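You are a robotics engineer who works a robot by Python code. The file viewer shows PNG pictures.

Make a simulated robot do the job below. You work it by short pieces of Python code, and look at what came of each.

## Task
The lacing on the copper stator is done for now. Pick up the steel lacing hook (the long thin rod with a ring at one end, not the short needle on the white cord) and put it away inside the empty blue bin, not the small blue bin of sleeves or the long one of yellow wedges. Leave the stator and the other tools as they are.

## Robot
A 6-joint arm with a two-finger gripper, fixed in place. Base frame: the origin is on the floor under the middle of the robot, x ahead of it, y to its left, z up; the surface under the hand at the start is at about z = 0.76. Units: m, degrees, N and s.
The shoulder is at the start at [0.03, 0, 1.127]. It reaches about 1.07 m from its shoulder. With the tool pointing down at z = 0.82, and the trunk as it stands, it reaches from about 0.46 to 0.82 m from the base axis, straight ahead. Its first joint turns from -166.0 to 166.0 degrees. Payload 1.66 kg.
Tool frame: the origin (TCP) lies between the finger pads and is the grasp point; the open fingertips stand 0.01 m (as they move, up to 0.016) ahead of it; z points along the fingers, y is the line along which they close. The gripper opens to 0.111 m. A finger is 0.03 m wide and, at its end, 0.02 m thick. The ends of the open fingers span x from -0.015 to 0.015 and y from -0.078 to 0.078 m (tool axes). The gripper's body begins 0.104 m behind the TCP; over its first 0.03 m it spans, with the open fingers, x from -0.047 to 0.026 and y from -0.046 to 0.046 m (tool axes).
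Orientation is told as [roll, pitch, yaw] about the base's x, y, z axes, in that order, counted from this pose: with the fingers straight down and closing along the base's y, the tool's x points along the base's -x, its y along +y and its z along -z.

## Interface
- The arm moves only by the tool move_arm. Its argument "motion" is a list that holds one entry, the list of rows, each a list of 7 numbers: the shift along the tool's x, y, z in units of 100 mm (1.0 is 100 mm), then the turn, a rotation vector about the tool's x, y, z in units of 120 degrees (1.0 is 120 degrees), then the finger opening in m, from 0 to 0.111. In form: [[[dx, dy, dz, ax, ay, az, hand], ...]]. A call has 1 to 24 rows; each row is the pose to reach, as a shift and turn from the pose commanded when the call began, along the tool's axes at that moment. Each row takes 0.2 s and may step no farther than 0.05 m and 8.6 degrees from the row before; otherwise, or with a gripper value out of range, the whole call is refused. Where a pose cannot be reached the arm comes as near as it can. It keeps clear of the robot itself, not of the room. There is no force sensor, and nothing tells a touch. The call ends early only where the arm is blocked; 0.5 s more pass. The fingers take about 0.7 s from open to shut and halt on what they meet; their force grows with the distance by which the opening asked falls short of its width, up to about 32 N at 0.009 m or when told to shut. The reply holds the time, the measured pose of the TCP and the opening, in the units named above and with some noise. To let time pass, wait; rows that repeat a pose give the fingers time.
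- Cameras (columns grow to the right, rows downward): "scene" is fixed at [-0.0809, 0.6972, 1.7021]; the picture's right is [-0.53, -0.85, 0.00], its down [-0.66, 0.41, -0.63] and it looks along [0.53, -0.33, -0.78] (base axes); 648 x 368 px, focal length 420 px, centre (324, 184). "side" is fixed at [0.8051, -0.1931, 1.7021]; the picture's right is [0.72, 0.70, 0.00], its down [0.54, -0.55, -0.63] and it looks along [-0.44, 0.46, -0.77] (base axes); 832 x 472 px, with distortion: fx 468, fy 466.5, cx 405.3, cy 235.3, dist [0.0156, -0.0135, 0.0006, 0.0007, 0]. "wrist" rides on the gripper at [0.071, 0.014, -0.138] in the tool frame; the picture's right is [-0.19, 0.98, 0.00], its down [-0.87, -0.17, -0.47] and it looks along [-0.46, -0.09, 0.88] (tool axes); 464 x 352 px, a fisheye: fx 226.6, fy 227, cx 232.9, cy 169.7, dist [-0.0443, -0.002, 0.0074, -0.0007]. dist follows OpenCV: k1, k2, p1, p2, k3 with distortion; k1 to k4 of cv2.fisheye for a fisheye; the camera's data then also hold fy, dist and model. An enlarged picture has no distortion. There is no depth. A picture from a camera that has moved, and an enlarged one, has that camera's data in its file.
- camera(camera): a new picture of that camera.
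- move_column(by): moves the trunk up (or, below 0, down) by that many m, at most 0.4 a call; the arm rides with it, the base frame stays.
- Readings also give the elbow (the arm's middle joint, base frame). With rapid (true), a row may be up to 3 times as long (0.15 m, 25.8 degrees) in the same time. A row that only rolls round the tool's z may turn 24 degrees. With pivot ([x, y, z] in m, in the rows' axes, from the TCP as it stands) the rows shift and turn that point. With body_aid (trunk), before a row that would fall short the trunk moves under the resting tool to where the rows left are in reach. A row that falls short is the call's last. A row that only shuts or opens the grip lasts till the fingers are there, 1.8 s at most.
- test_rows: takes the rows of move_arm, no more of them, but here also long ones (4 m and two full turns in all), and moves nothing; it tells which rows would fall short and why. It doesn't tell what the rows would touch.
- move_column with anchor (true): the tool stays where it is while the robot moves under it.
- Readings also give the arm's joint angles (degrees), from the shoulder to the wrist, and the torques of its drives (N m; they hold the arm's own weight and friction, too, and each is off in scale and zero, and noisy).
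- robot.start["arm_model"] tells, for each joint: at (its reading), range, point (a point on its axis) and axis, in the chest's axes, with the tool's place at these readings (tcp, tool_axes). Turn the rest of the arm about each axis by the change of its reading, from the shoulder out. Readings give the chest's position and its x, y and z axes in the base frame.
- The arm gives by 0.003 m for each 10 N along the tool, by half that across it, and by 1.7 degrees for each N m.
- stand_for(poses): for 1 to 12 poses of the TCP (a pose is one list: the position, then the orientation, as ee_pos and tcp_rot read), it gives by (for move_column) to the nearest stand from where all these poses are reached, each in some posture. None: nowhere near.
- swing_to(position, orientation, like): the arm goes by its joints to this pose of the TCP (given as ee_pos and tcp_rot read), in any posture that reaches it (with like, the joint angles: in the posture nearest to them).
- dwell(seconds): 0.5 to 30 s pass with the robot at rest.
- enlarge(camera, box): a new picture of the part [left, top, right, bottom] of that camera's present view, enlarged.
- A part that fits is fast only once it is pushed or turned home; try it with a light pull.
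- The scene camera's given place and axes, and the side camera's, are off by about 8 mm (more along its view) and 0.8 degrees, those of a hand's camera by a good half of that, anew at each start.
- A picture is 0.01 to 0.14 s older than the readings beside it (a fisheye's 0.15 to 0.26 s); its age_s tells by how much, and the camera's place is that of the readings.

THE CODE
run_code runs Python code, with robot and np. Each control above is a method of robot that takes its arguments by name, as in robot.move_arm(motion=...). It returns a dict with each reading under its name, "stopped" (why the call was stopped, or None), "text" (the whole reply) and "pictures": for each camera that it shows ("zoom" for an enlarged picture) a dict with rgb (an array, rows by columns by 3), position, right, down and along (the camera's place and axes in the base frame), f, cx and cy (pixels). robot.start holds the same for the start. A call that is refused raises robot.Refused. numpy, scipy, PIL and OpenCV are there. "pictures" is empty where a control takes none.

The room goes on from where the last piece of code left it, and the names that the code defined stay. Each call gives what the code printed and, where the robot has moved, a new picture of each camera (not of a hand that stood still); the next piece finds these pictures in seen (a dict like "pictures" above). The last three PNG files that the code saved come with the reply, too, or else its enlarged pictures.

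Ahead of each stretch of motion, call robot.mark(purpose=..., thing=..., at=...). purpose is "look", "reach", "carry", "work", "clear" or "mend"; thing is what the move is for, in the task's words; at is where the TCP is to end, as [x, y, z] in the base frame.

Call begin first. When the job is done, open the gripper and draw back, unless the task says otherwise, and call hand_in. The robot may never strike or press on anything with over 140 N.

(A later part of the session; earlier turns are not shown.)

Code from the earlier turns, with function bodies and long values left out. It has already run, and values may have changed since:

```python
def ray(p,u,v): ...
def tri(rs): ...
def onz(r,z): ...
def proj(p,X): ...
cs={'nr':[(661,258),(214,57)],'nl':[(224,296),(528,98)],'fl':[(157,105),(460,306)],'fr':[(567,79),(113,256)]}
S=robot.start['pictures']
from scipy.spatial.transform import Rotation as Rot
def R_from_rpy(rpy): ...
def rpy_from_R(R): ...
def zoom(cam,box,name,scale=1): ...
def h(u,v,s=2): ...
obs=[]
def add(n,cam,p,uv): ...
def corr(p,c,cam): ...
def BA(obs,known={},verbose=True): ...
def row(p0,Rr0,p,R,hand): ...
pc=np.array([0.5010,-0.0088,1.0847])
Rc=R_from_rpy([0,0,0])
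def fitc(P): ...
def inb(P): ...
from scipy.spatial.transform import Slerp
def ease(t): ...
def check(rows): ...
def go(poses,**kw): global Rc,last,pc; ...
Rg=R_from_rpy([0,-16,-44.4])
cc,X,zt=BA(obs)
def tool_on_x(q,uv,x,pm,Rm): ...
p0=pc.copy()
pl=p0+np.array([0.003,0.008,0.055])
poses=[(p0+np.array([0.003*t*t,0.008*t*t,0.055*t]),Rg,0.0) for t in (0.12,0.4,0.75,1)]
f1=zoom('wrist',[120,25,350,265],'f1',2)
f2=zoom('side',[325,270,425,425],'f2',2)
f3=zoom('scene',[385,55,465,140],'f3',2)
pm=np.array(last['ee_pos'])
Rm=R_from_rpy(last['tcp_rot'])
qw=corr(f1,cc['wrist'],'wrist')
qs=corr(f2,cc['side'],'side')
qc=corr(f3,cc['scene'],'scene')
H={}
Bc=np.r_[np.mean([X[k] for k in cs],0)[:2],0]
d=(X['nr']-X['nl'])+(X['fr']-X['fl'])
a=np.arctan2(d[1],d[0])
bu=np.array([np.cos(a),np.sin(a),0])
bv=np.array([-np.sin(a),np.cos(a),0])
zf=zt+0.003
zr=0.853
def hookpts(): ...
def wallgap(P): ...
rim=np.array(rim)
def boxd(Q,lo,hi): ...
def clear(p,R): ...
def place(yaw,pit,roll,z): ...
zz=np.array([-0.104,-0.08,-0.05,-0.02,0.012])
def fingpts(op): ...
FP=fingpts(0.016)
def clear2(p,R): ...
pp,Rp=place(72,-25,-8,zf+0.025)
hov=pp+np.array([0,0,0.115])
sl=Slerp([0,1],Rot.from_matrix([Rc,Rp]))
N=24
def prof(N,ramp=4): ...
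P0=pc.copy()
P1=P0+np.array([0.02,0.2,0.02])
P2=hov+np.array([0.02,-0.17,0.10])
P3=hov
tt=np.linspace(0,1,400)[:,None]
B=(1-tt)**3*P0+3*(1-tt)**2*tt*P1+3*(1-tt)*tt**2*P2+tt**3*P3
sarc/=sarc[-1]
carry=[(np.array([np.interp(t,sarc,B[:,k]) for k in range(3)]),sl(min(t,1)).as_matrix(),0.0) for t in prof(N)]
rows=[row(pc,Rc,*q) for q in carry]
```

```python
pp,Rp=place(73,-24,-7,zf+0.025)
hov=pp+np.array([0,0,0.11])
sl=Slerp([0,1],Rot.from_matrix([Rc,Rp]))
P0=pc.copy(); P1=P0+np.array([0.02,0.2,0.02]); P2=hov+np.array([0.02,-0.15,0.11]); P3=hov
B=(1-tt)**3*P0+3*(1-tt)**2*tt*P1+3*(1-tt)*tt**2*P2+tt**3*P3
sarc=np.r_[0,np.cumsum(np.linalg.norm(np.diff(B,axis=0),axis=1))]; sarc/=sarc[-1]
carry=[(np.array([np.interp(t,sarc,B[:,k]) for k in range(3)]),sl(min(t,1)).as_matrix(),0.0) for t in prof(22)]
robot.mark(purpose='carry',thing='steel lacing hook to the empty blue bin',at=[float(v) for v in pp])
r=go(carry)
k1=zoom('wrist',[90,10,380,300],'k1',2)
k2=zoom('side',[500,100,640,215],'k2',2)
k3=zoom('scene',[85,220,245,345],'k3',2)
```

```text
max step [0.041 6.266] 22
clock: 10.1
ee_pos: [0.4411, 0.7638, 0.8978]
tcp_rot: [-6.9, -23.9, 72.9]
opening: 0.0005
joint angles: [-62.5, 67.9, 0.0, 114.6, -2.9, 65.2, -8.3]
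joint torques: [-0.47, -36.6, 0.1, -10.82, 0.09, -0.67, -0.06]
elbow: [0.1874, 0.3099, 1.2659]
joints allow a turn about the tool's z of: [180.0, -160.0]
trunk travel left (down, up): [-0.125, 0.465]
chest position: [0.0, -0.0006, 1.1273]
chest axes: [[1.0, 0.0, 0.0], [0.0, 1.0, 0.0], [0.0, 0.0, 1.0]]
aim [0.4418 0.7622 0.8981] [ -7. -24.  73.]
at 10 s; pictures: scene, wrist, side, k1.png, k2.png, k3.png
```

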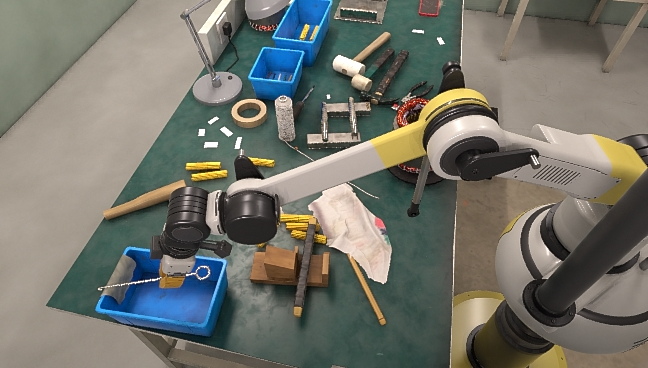

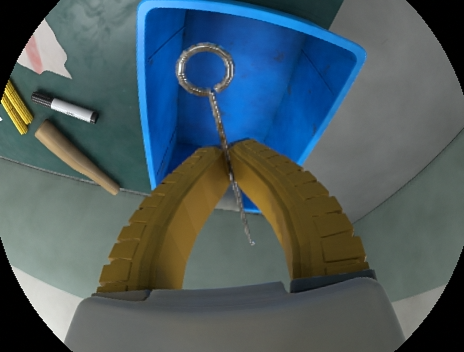

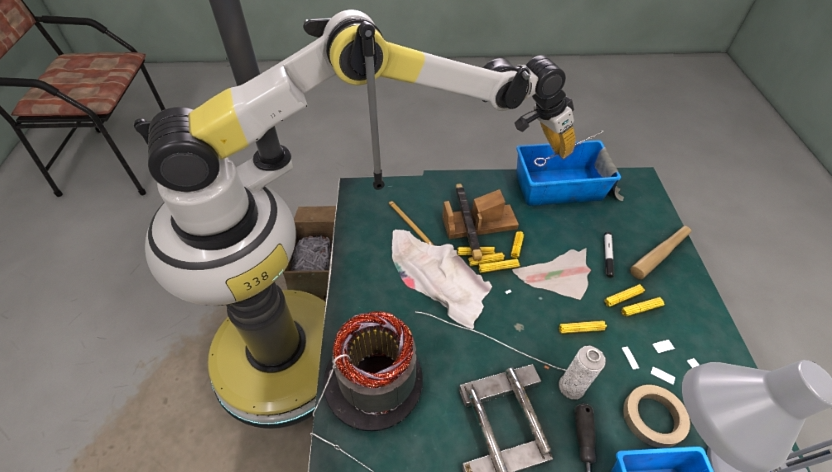

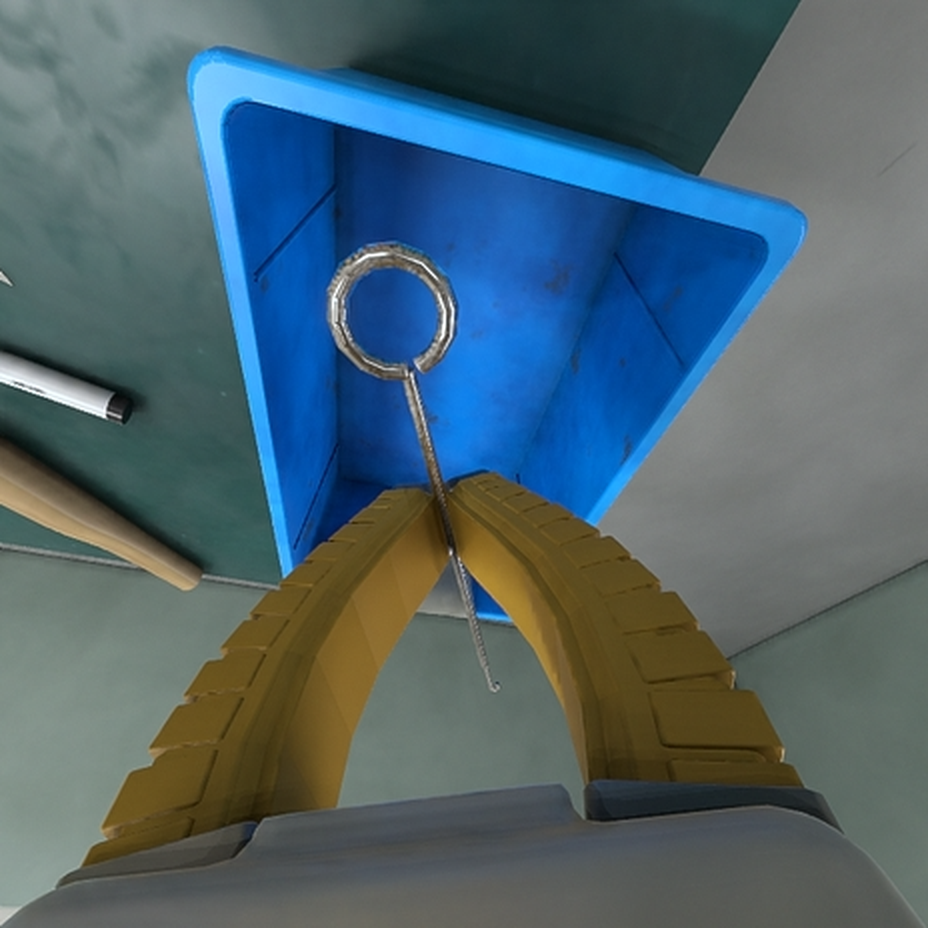

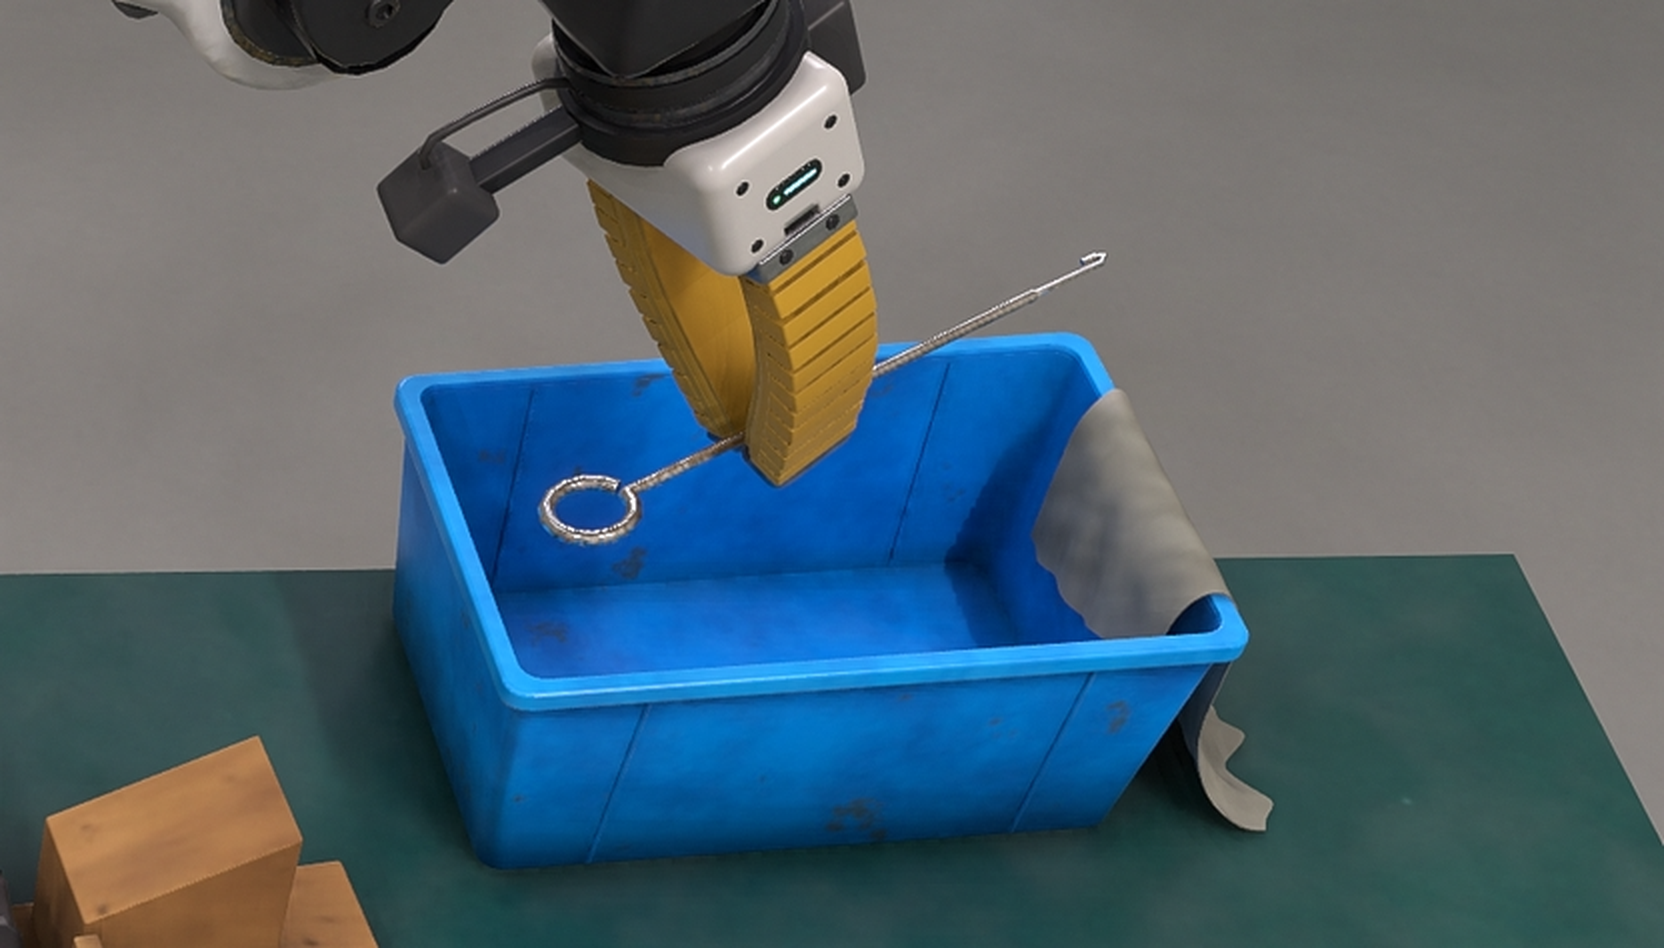

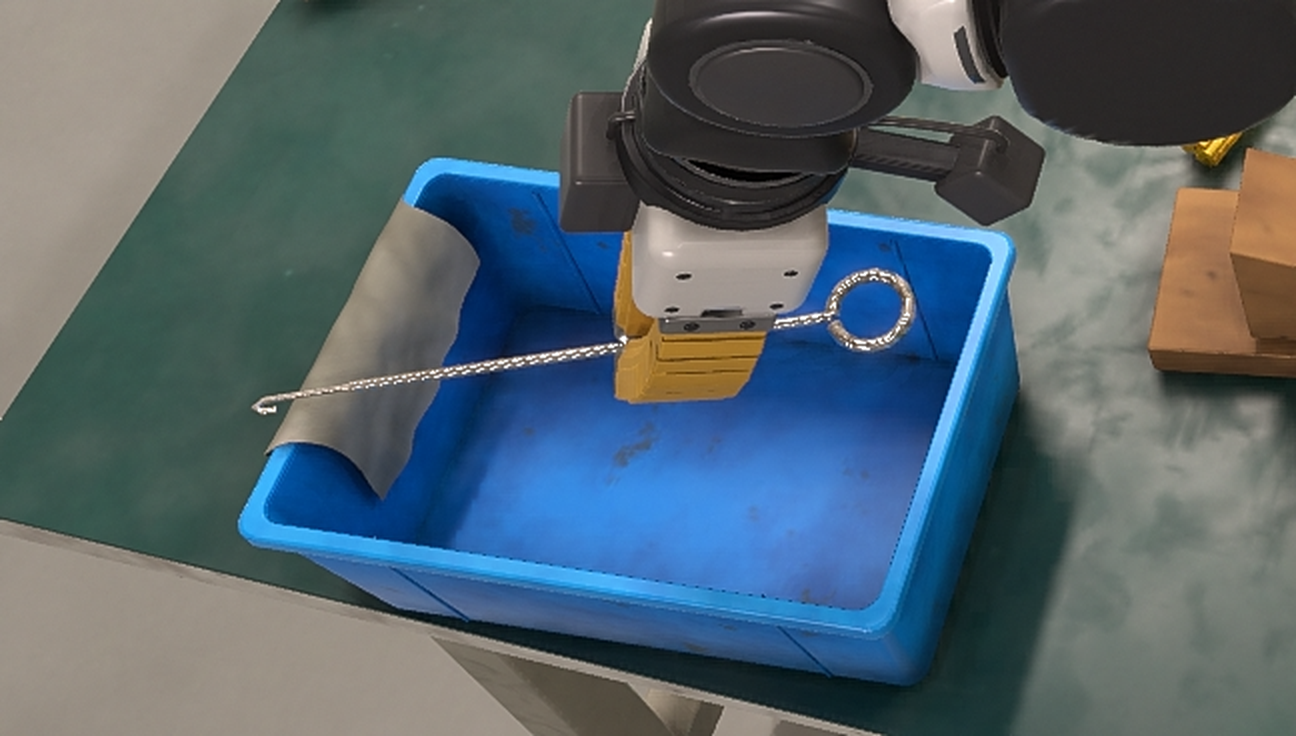

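```python
pm=(np.array(last['ee_pos'])+pc)/2; Rm=R_from_rpy(last['tcp_rot'])
for n,l in {'ring2':[('wrist',k1,(392,311)),('side',k2,(590,509)),('scene',k3,(871,310))],
 'tip2':[('wrist',k1,(495,691)),('side',k2,(1106,257)),('scene',k3,(252,407))],
 'inl':[('wrist',k1,(230,104)),('side',k2,(530,676)),('scene',k3,(989,249))],
 'ifl':[('wrist',k1,(765,238)),('side',k2,(422,389)),('scene',k3,(872,605))],
 'seamA':[('wrist',k1,(337,186)),('scene',k3,(935,359))],
 'seamB':[('wrist',k1,(615,253)),('side',k2,(493,590))],
 'seamC':[('wrist',k1,(338,446)),('scene',k3,(601,314))],
 'spot':[('wrist',k1,(556,284)),('side',k2,(548,631)),('scene',k3,(815,598))]}.items():
    for cam,p,uv in l: add(n,cam,p,h(*uv))
cc,X,zt=BA(obs)
for k in ('ring2','tip2'): print(k,(Rm.T@(X[k]-pm)).round(4),'bin',inb(X[k]))
for k in ('inl','ifl','seamA','seamB','seamC','spot','nl','nr','fl','fr'): print(k,inb(X[k]))
print('strut end',tri([ray(corr(seen['side'],cc['side'],'side'),378,186),ray(corr(seen['scene'],cc['scene'],'scene'),412,213)]))
print('fixture top',tri([ray(corr(S['side'],cc['side'],'side'),*h(997,380)),ray(corr(S['scene'],cc['scene'],'scene'),*h(529,526))]))
```

```text
side [-0.0009 -0.0071  0.0016] [-0.24  0.09 -0.25]
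scene [ 0.0183 -0.0035 -0.0055] [ 0.56  0.2  -0.39]
wrist [0.0003 0.0032 0.0005] [0.24 0.52 0.03]
table 0.7641 rms 0.65
cordend [0.4431 0.2027 0.7647] [0.0013 0.0014 0.0039]
fl [0.3251 0.739  0.8577] [0.0014 0.0016 0.003 ]
fr [0.4777 0.9163 0.8572] [0.0021 0.0023 0.003 ]
ifl [0.3327 0.739  0.857 ] [0.0012 0.0015 0.003 ]
inl [0.4362 0.6507 0.8569] [0.0013 0.0012 0.0029]
neck [0.46   0.0636 0.946 ] [0.0009 0.001  0.0031]
nl [0.4371 0.6411 0.8564] [0.0013 0.0015 0.003 ]
nr [0.5868 0.8181 0.8585] [0.002 0.002 0.003]
ring [0.4493 0.0738 0.9447] [0.0009 0.0009 0.0032]
ring2 [0.4201 0.6963 0.8863] [0.0014 0.0013 0.0029]
seamA [0.4541 0.6846 0.7724] [0.0028 0.0015 0.0068]
seamB [0.3622 0.7662 0.7678] [0.0014 0.0023 0.0042]
seamC [0.5465 0.7918 0.7732] [0.0031 0.0022 0.0045]
spool [0.7906 0.2955 0.913 ] [0.0018 0.0022 0.0036]
spot [0.3892 0.7632 0.7689] [0.0014 0.002  0.0035]
t_corner [0.6127 1.0368 0.764 ] [0.0029 0.0031 0.0035]
t_p1 [0.8856 0.5123 0.7641] [0.0023 0.0025 0.0035]
t_p2 [0.8475 0.4383 0.7639] [0.0021 0.0024 0.0035]
t_p3 [0.9131 0.4488 0.7641] [0.0024 0.0026 0.0035]
t_paper [0.5629 0.394  0.7642] [0.0015 0.0018 0.0034]
t_stain [0.6354 0.3344 0.7643] [0.0016 0.0018 0.0035]
tip [ 0.5919 -0.0672  0.9439] [0.0011 0.0017 0.0029]
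tip2 [0.4845 0.8882 0.9114] [0.002  0.0021 0.0027]
ring2 [ 0.0687 -0.0013 -0.0176] bin [-0.0872 -0.0304  0.8863]
tip2 [-0.1264  0.0006  0.0416] bin [0.1009 0.0442 0.9114]
inl [-0.1117 -0.0721  0.8569]
ifl [-0.1111  0.0639  0.857 ]
seamA [-0.0743 -0.064   0.7724]
seamB [-0.0712  0.0589  0.7678]
seamC [ 0.0673 -0.0653  0.7732]
spot [-0.0561  0.0363  0.7689]
nl [-0.1184 -0.0791  0.8564]
nr [ 0.1134 -0.0792  0.8585]
fl [-0.116   0.0697  0.8577]
fr [0.1179 0.0676 0.8572]
strut end (array([0.2558, 0.2817, 0.9836]), [0.0013, 0.0013])
fixture top (array([0.3875, 0.5713, 0.8532]), [0.0014, 0.0014])
at 10 s; pictures: none, as the robot has not moved
```

```python
Bc=Bc-0.0012*bu-0.004*bv; zf=0.7675; zr=0.8565
H['ring']=np.array([0.068,-0.0015,-0.018]); H['tip']=np.array([-0.1266,0.0003,0.0414])
rim=np.array([Bc+bu*s*(0.113+w)+bv*t*0.072+[0,0,zr] for t in np.linspace(-1,1,60) for w in (0,0.007) for s in (-1,1)]+[Bc+bv*s*(0.0705+w)+bu*t*0.115+[0,0,zr] for t in np.linspace(-1,1,60) for w in (0,0.007) for s in (-1,1)])
pp,Rp=place(73,-24,-7,zf+0.0245)
pp=pp+0.001*bu
print(pp,clear2(pp,Rp))
robot.mark(purpose='carry',thing='steel lacing hook into the empty blue bin',at=[float(v) for v in pp])
p0=pc.copy()
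poses=[(p0+(pp-p0)*np.array([min(1,2*t),min(1,2*t),t]),Rp,0.0) for t in (0.1,0.28,0.48,0.67,0.82,0.92,0.98,1)]
r=go(poses)
m1=zoom('wrist',[90,10,380,300],'m1',2)
m2=zoom('side',[500,110,640,215],'m2',2)
m3=zoom('scene',[85,225,245,345],'m3',2)
```

```text
[0.44568202 0.75974867 0.792     ] {'body': 0.0149, 'box': 0.0498, 'fing': 0.0101, 'cam': 0.0252, 'ring': [0.0065, 0.0165, 0.0108], 'tip': [0.007, 0.0186, 0.0374], 'ftip': 0.0011}
max step [0.021 0.   ] 8
clock: 12.0
ee_pos: [0.4456, 0.7616, 0.7924]
tcp_rot: [-6.9, -23.9, 72.9]
opening: 0.0005
joint angles: [-62.0, 78.8, 0.0, 121.7, -2.7, 65.2, -8.8]
joint torques: [-0.38, -37.39, -0.03, -10.43, 0.04, -0.68, -0.1]
elbow: [0.2016, 0.3245, 1.2017]
joints allow a turn about the tool's z of: [180.0, -160.0]
trunk travel left (down, up): [-0.125, 0.465]
chest position: [0.0, -0.0006, 1.1273]
chest axes: [[1.0, 0.0, 0.0], [0.0, 1.0, 0.0], [0.0, 0.0, 1.0]]
aim [0.4457 0.7597 0.792 ] [ -7. -24.  73.]
at 12 s; pictures: scene, wrist, side, m1.png, m2.png, m3.png
```

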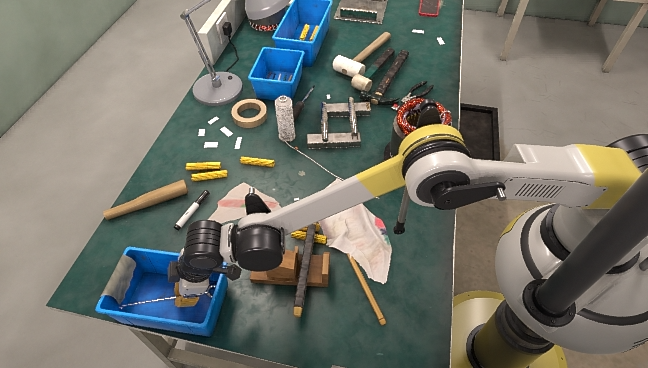

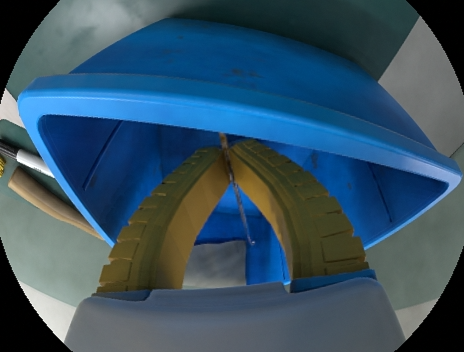

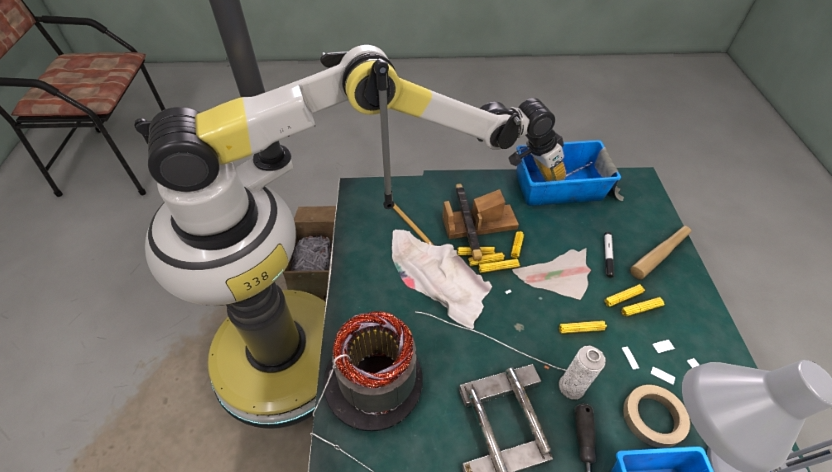

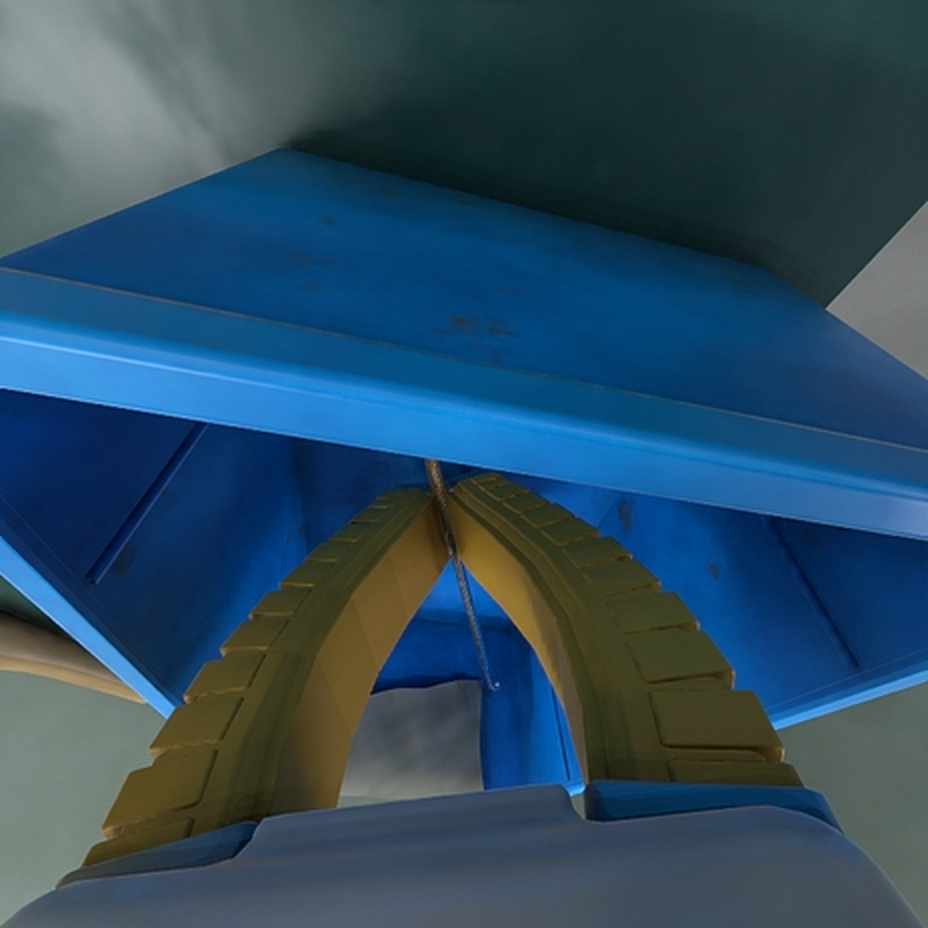

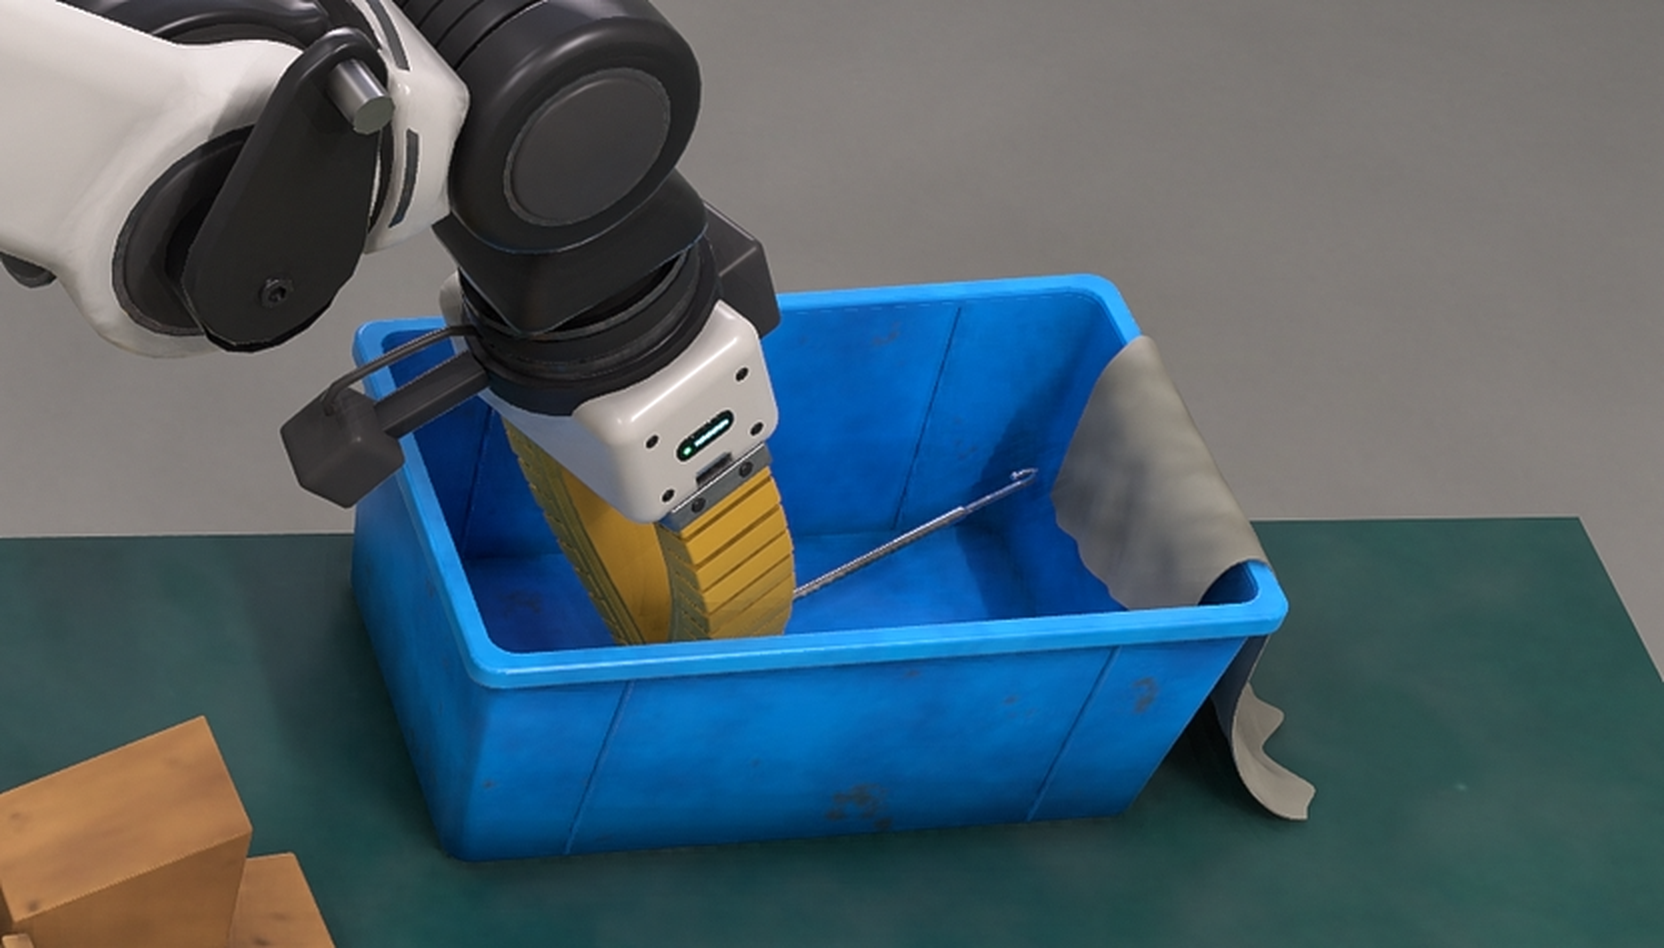

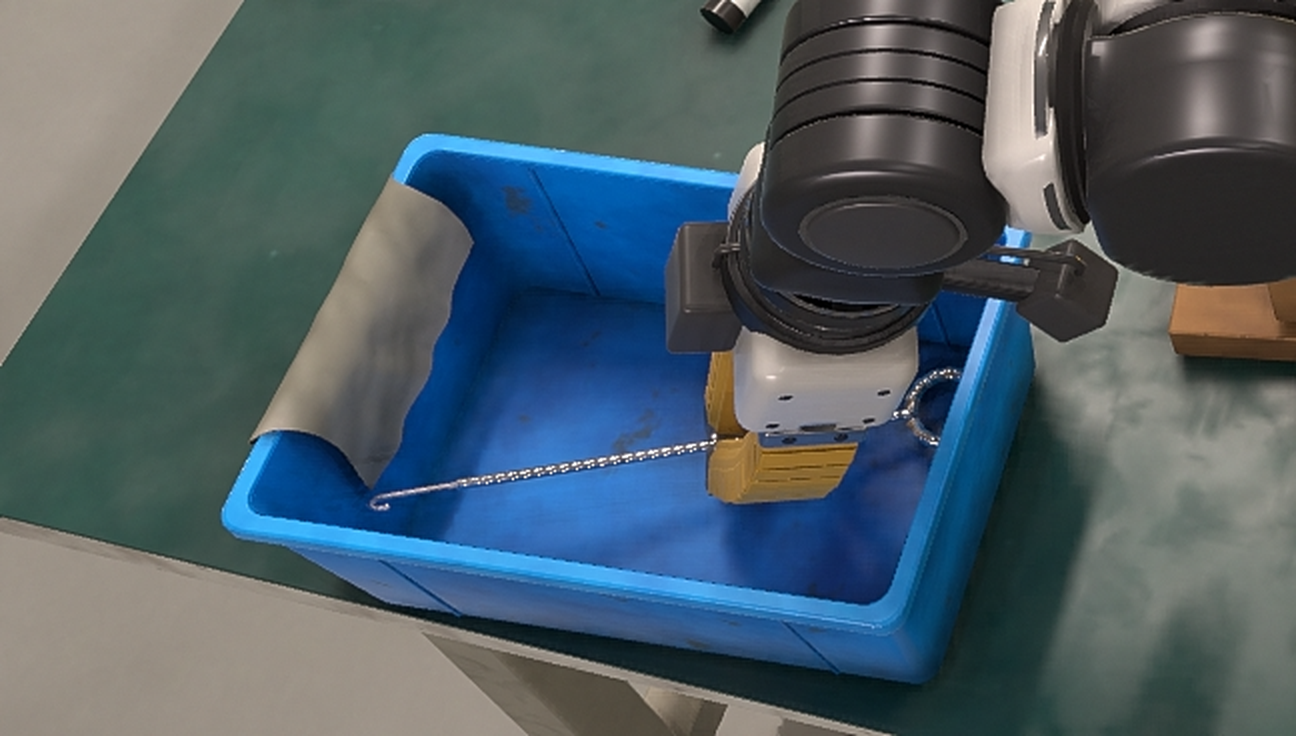

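```python
p0=pc.copy(); up=p0+np.array([0,0,0.19])-0.035*bu
robot.mark(purpose='clear',thing='steel lacing hook',at=[float(v) for v in up])
poses=[(p0,Rp,0.018)]
for dz,back,hd in [(0.008,0,0.018),(0.03,0,0.018),(0.065,0.002,0.018),(0.105,0.008,0.018),(0.14,0.018,0.04),(0.17,0.028,0.075),(0.185,0.033,0.1),(0.19,0.035,0.111)]:
    poses.append((p0+np.array([0,0,dz])-back*bu,Rp,hd))
r=go(poses)
n1=zoom('wrist',[110,10,350,250],'n1',2)
n2=zoom('side',[305,280,445,440],'n2',1)
n3=zoom('scene',[85,225,245,345],'n3',2)
```

```text
max step [0.04 0.  ] 9
clock: 15.1
ee_pos: [0.4234, 0.7333, 0.981]
tcp_rot: [-6.9, -23.7, 73.0]
opening: 0.1106
joint angles: [-62.6, 55.6, 0.0, 112.3, -3.0, 65.5, -8.1]
joint torques: [-0.51, -33.0, 0.12, -10.92, 0.03, -0.6, -0.05]
elbow: [0.1708, 0.2739, 1.3369]
joints allow a turn about the tool's z of: [180.0, -160.0]
trunk travel left (down, up): [-0.125, 0.465]
chest position: [0.0, -0.0006, 1.1273]
chest axes: [[1.0, 0.0, 0.0], [0.0, 1.0, 0.0], [0.0, 0.0, 1.0]]
aim [0.4231 0.733  0.982 ] [ -7. -24.  73.]
at 15 s; pictures: scene, wrist, side, n1.png, n2.png, n3.png
```

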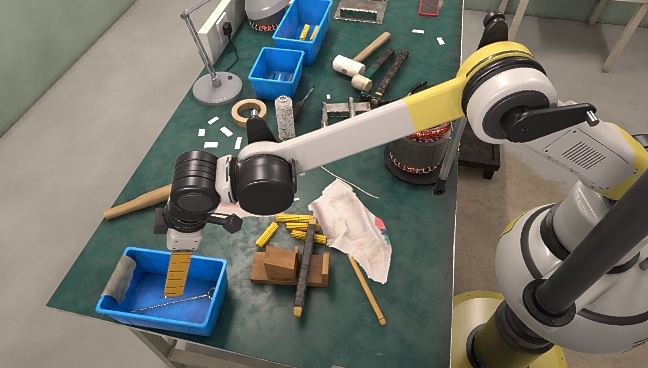

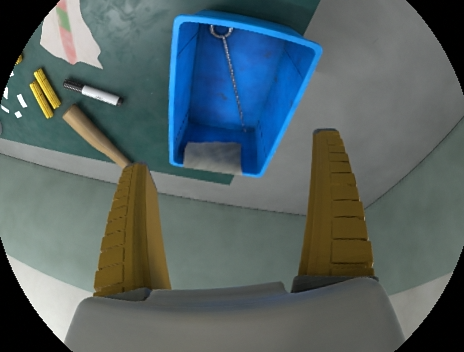

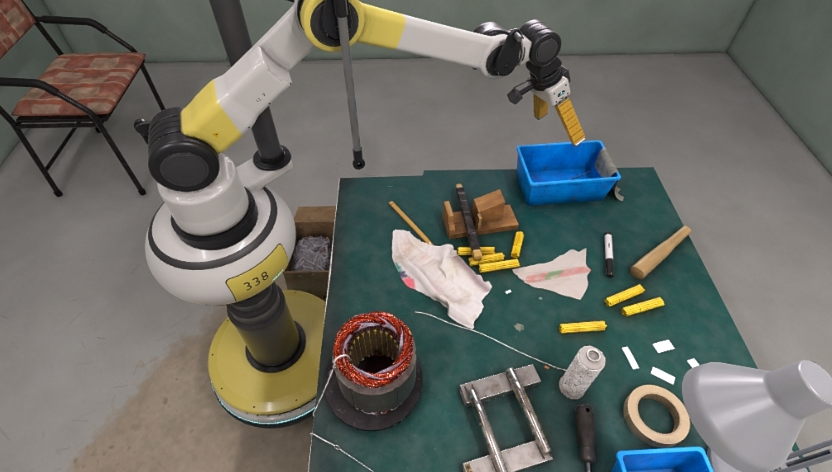

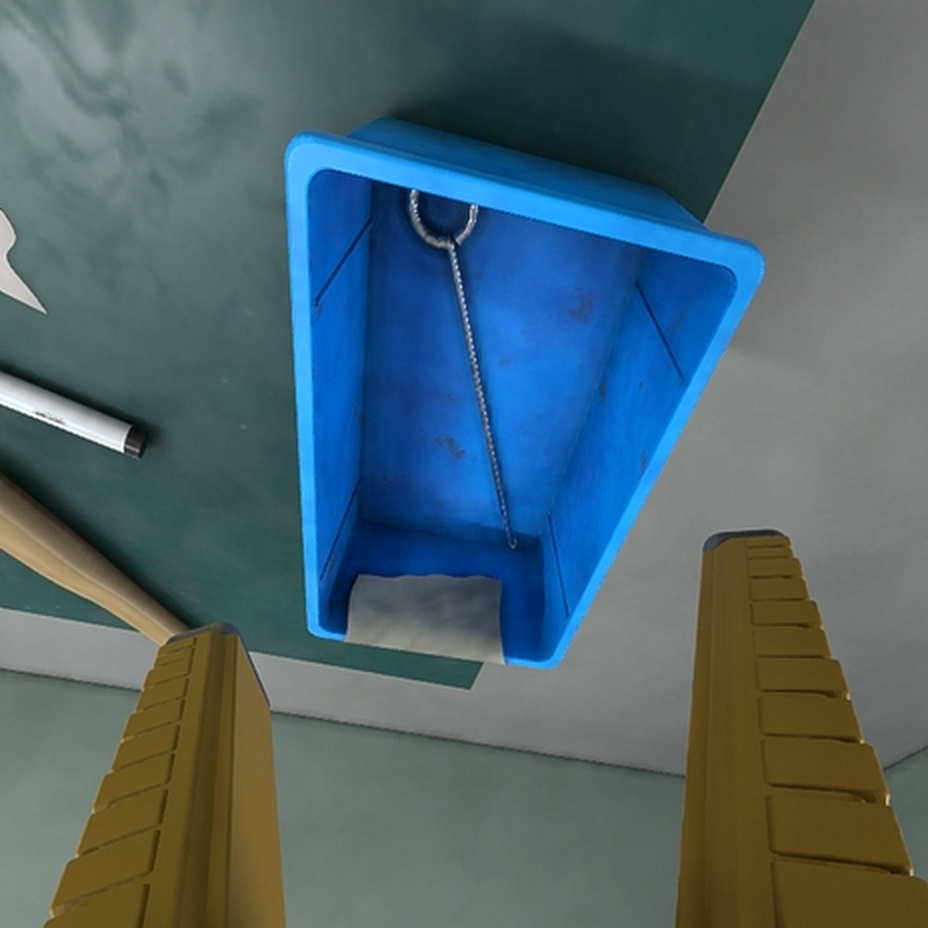

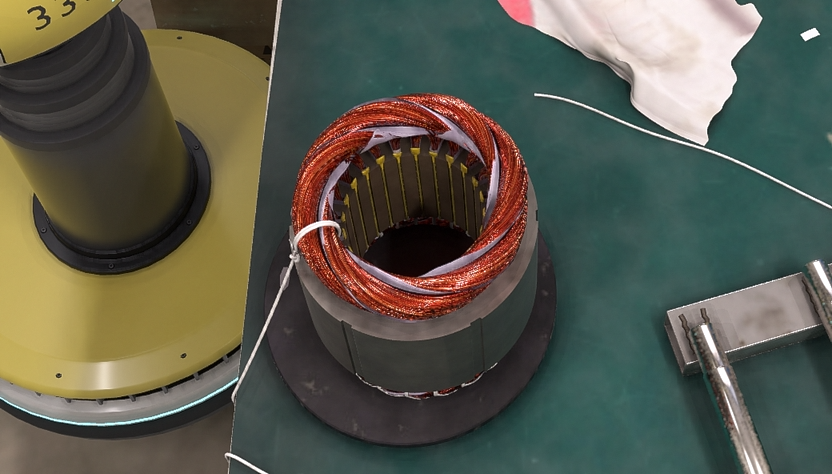

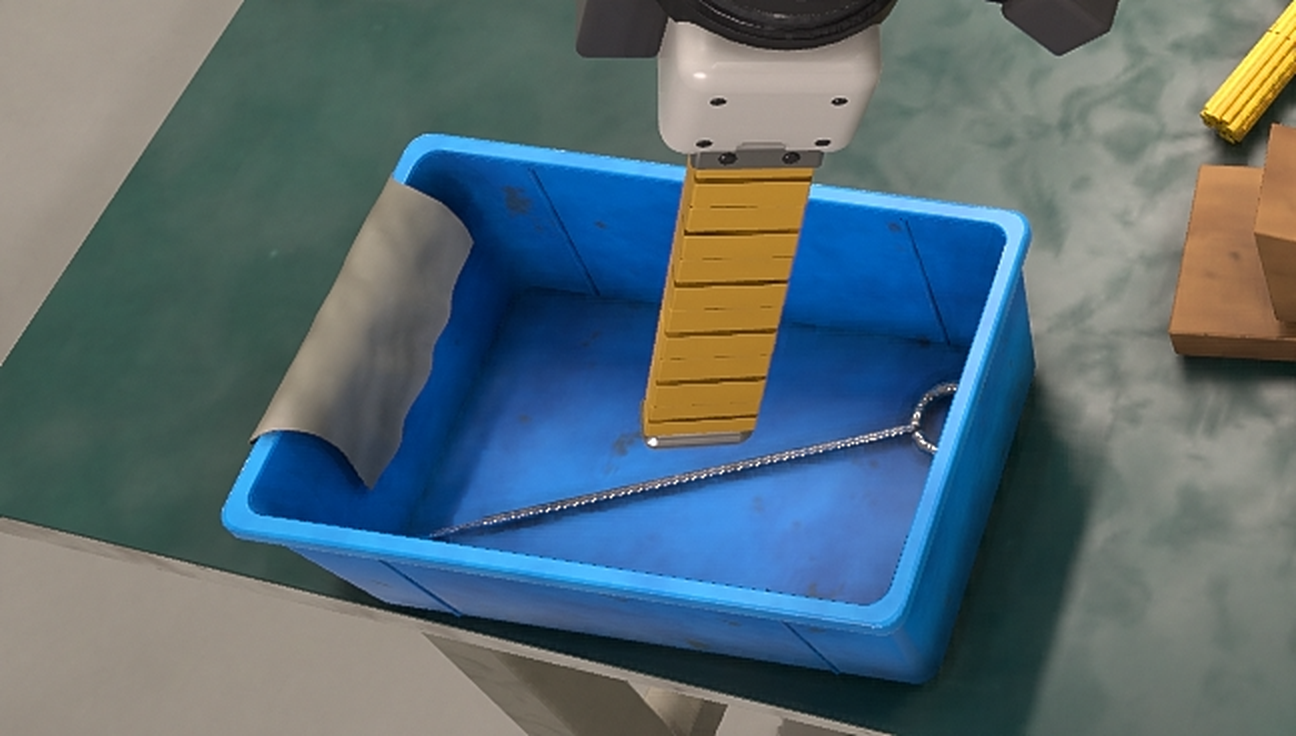

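Request:
hand_in()

```text
Handed in.
```

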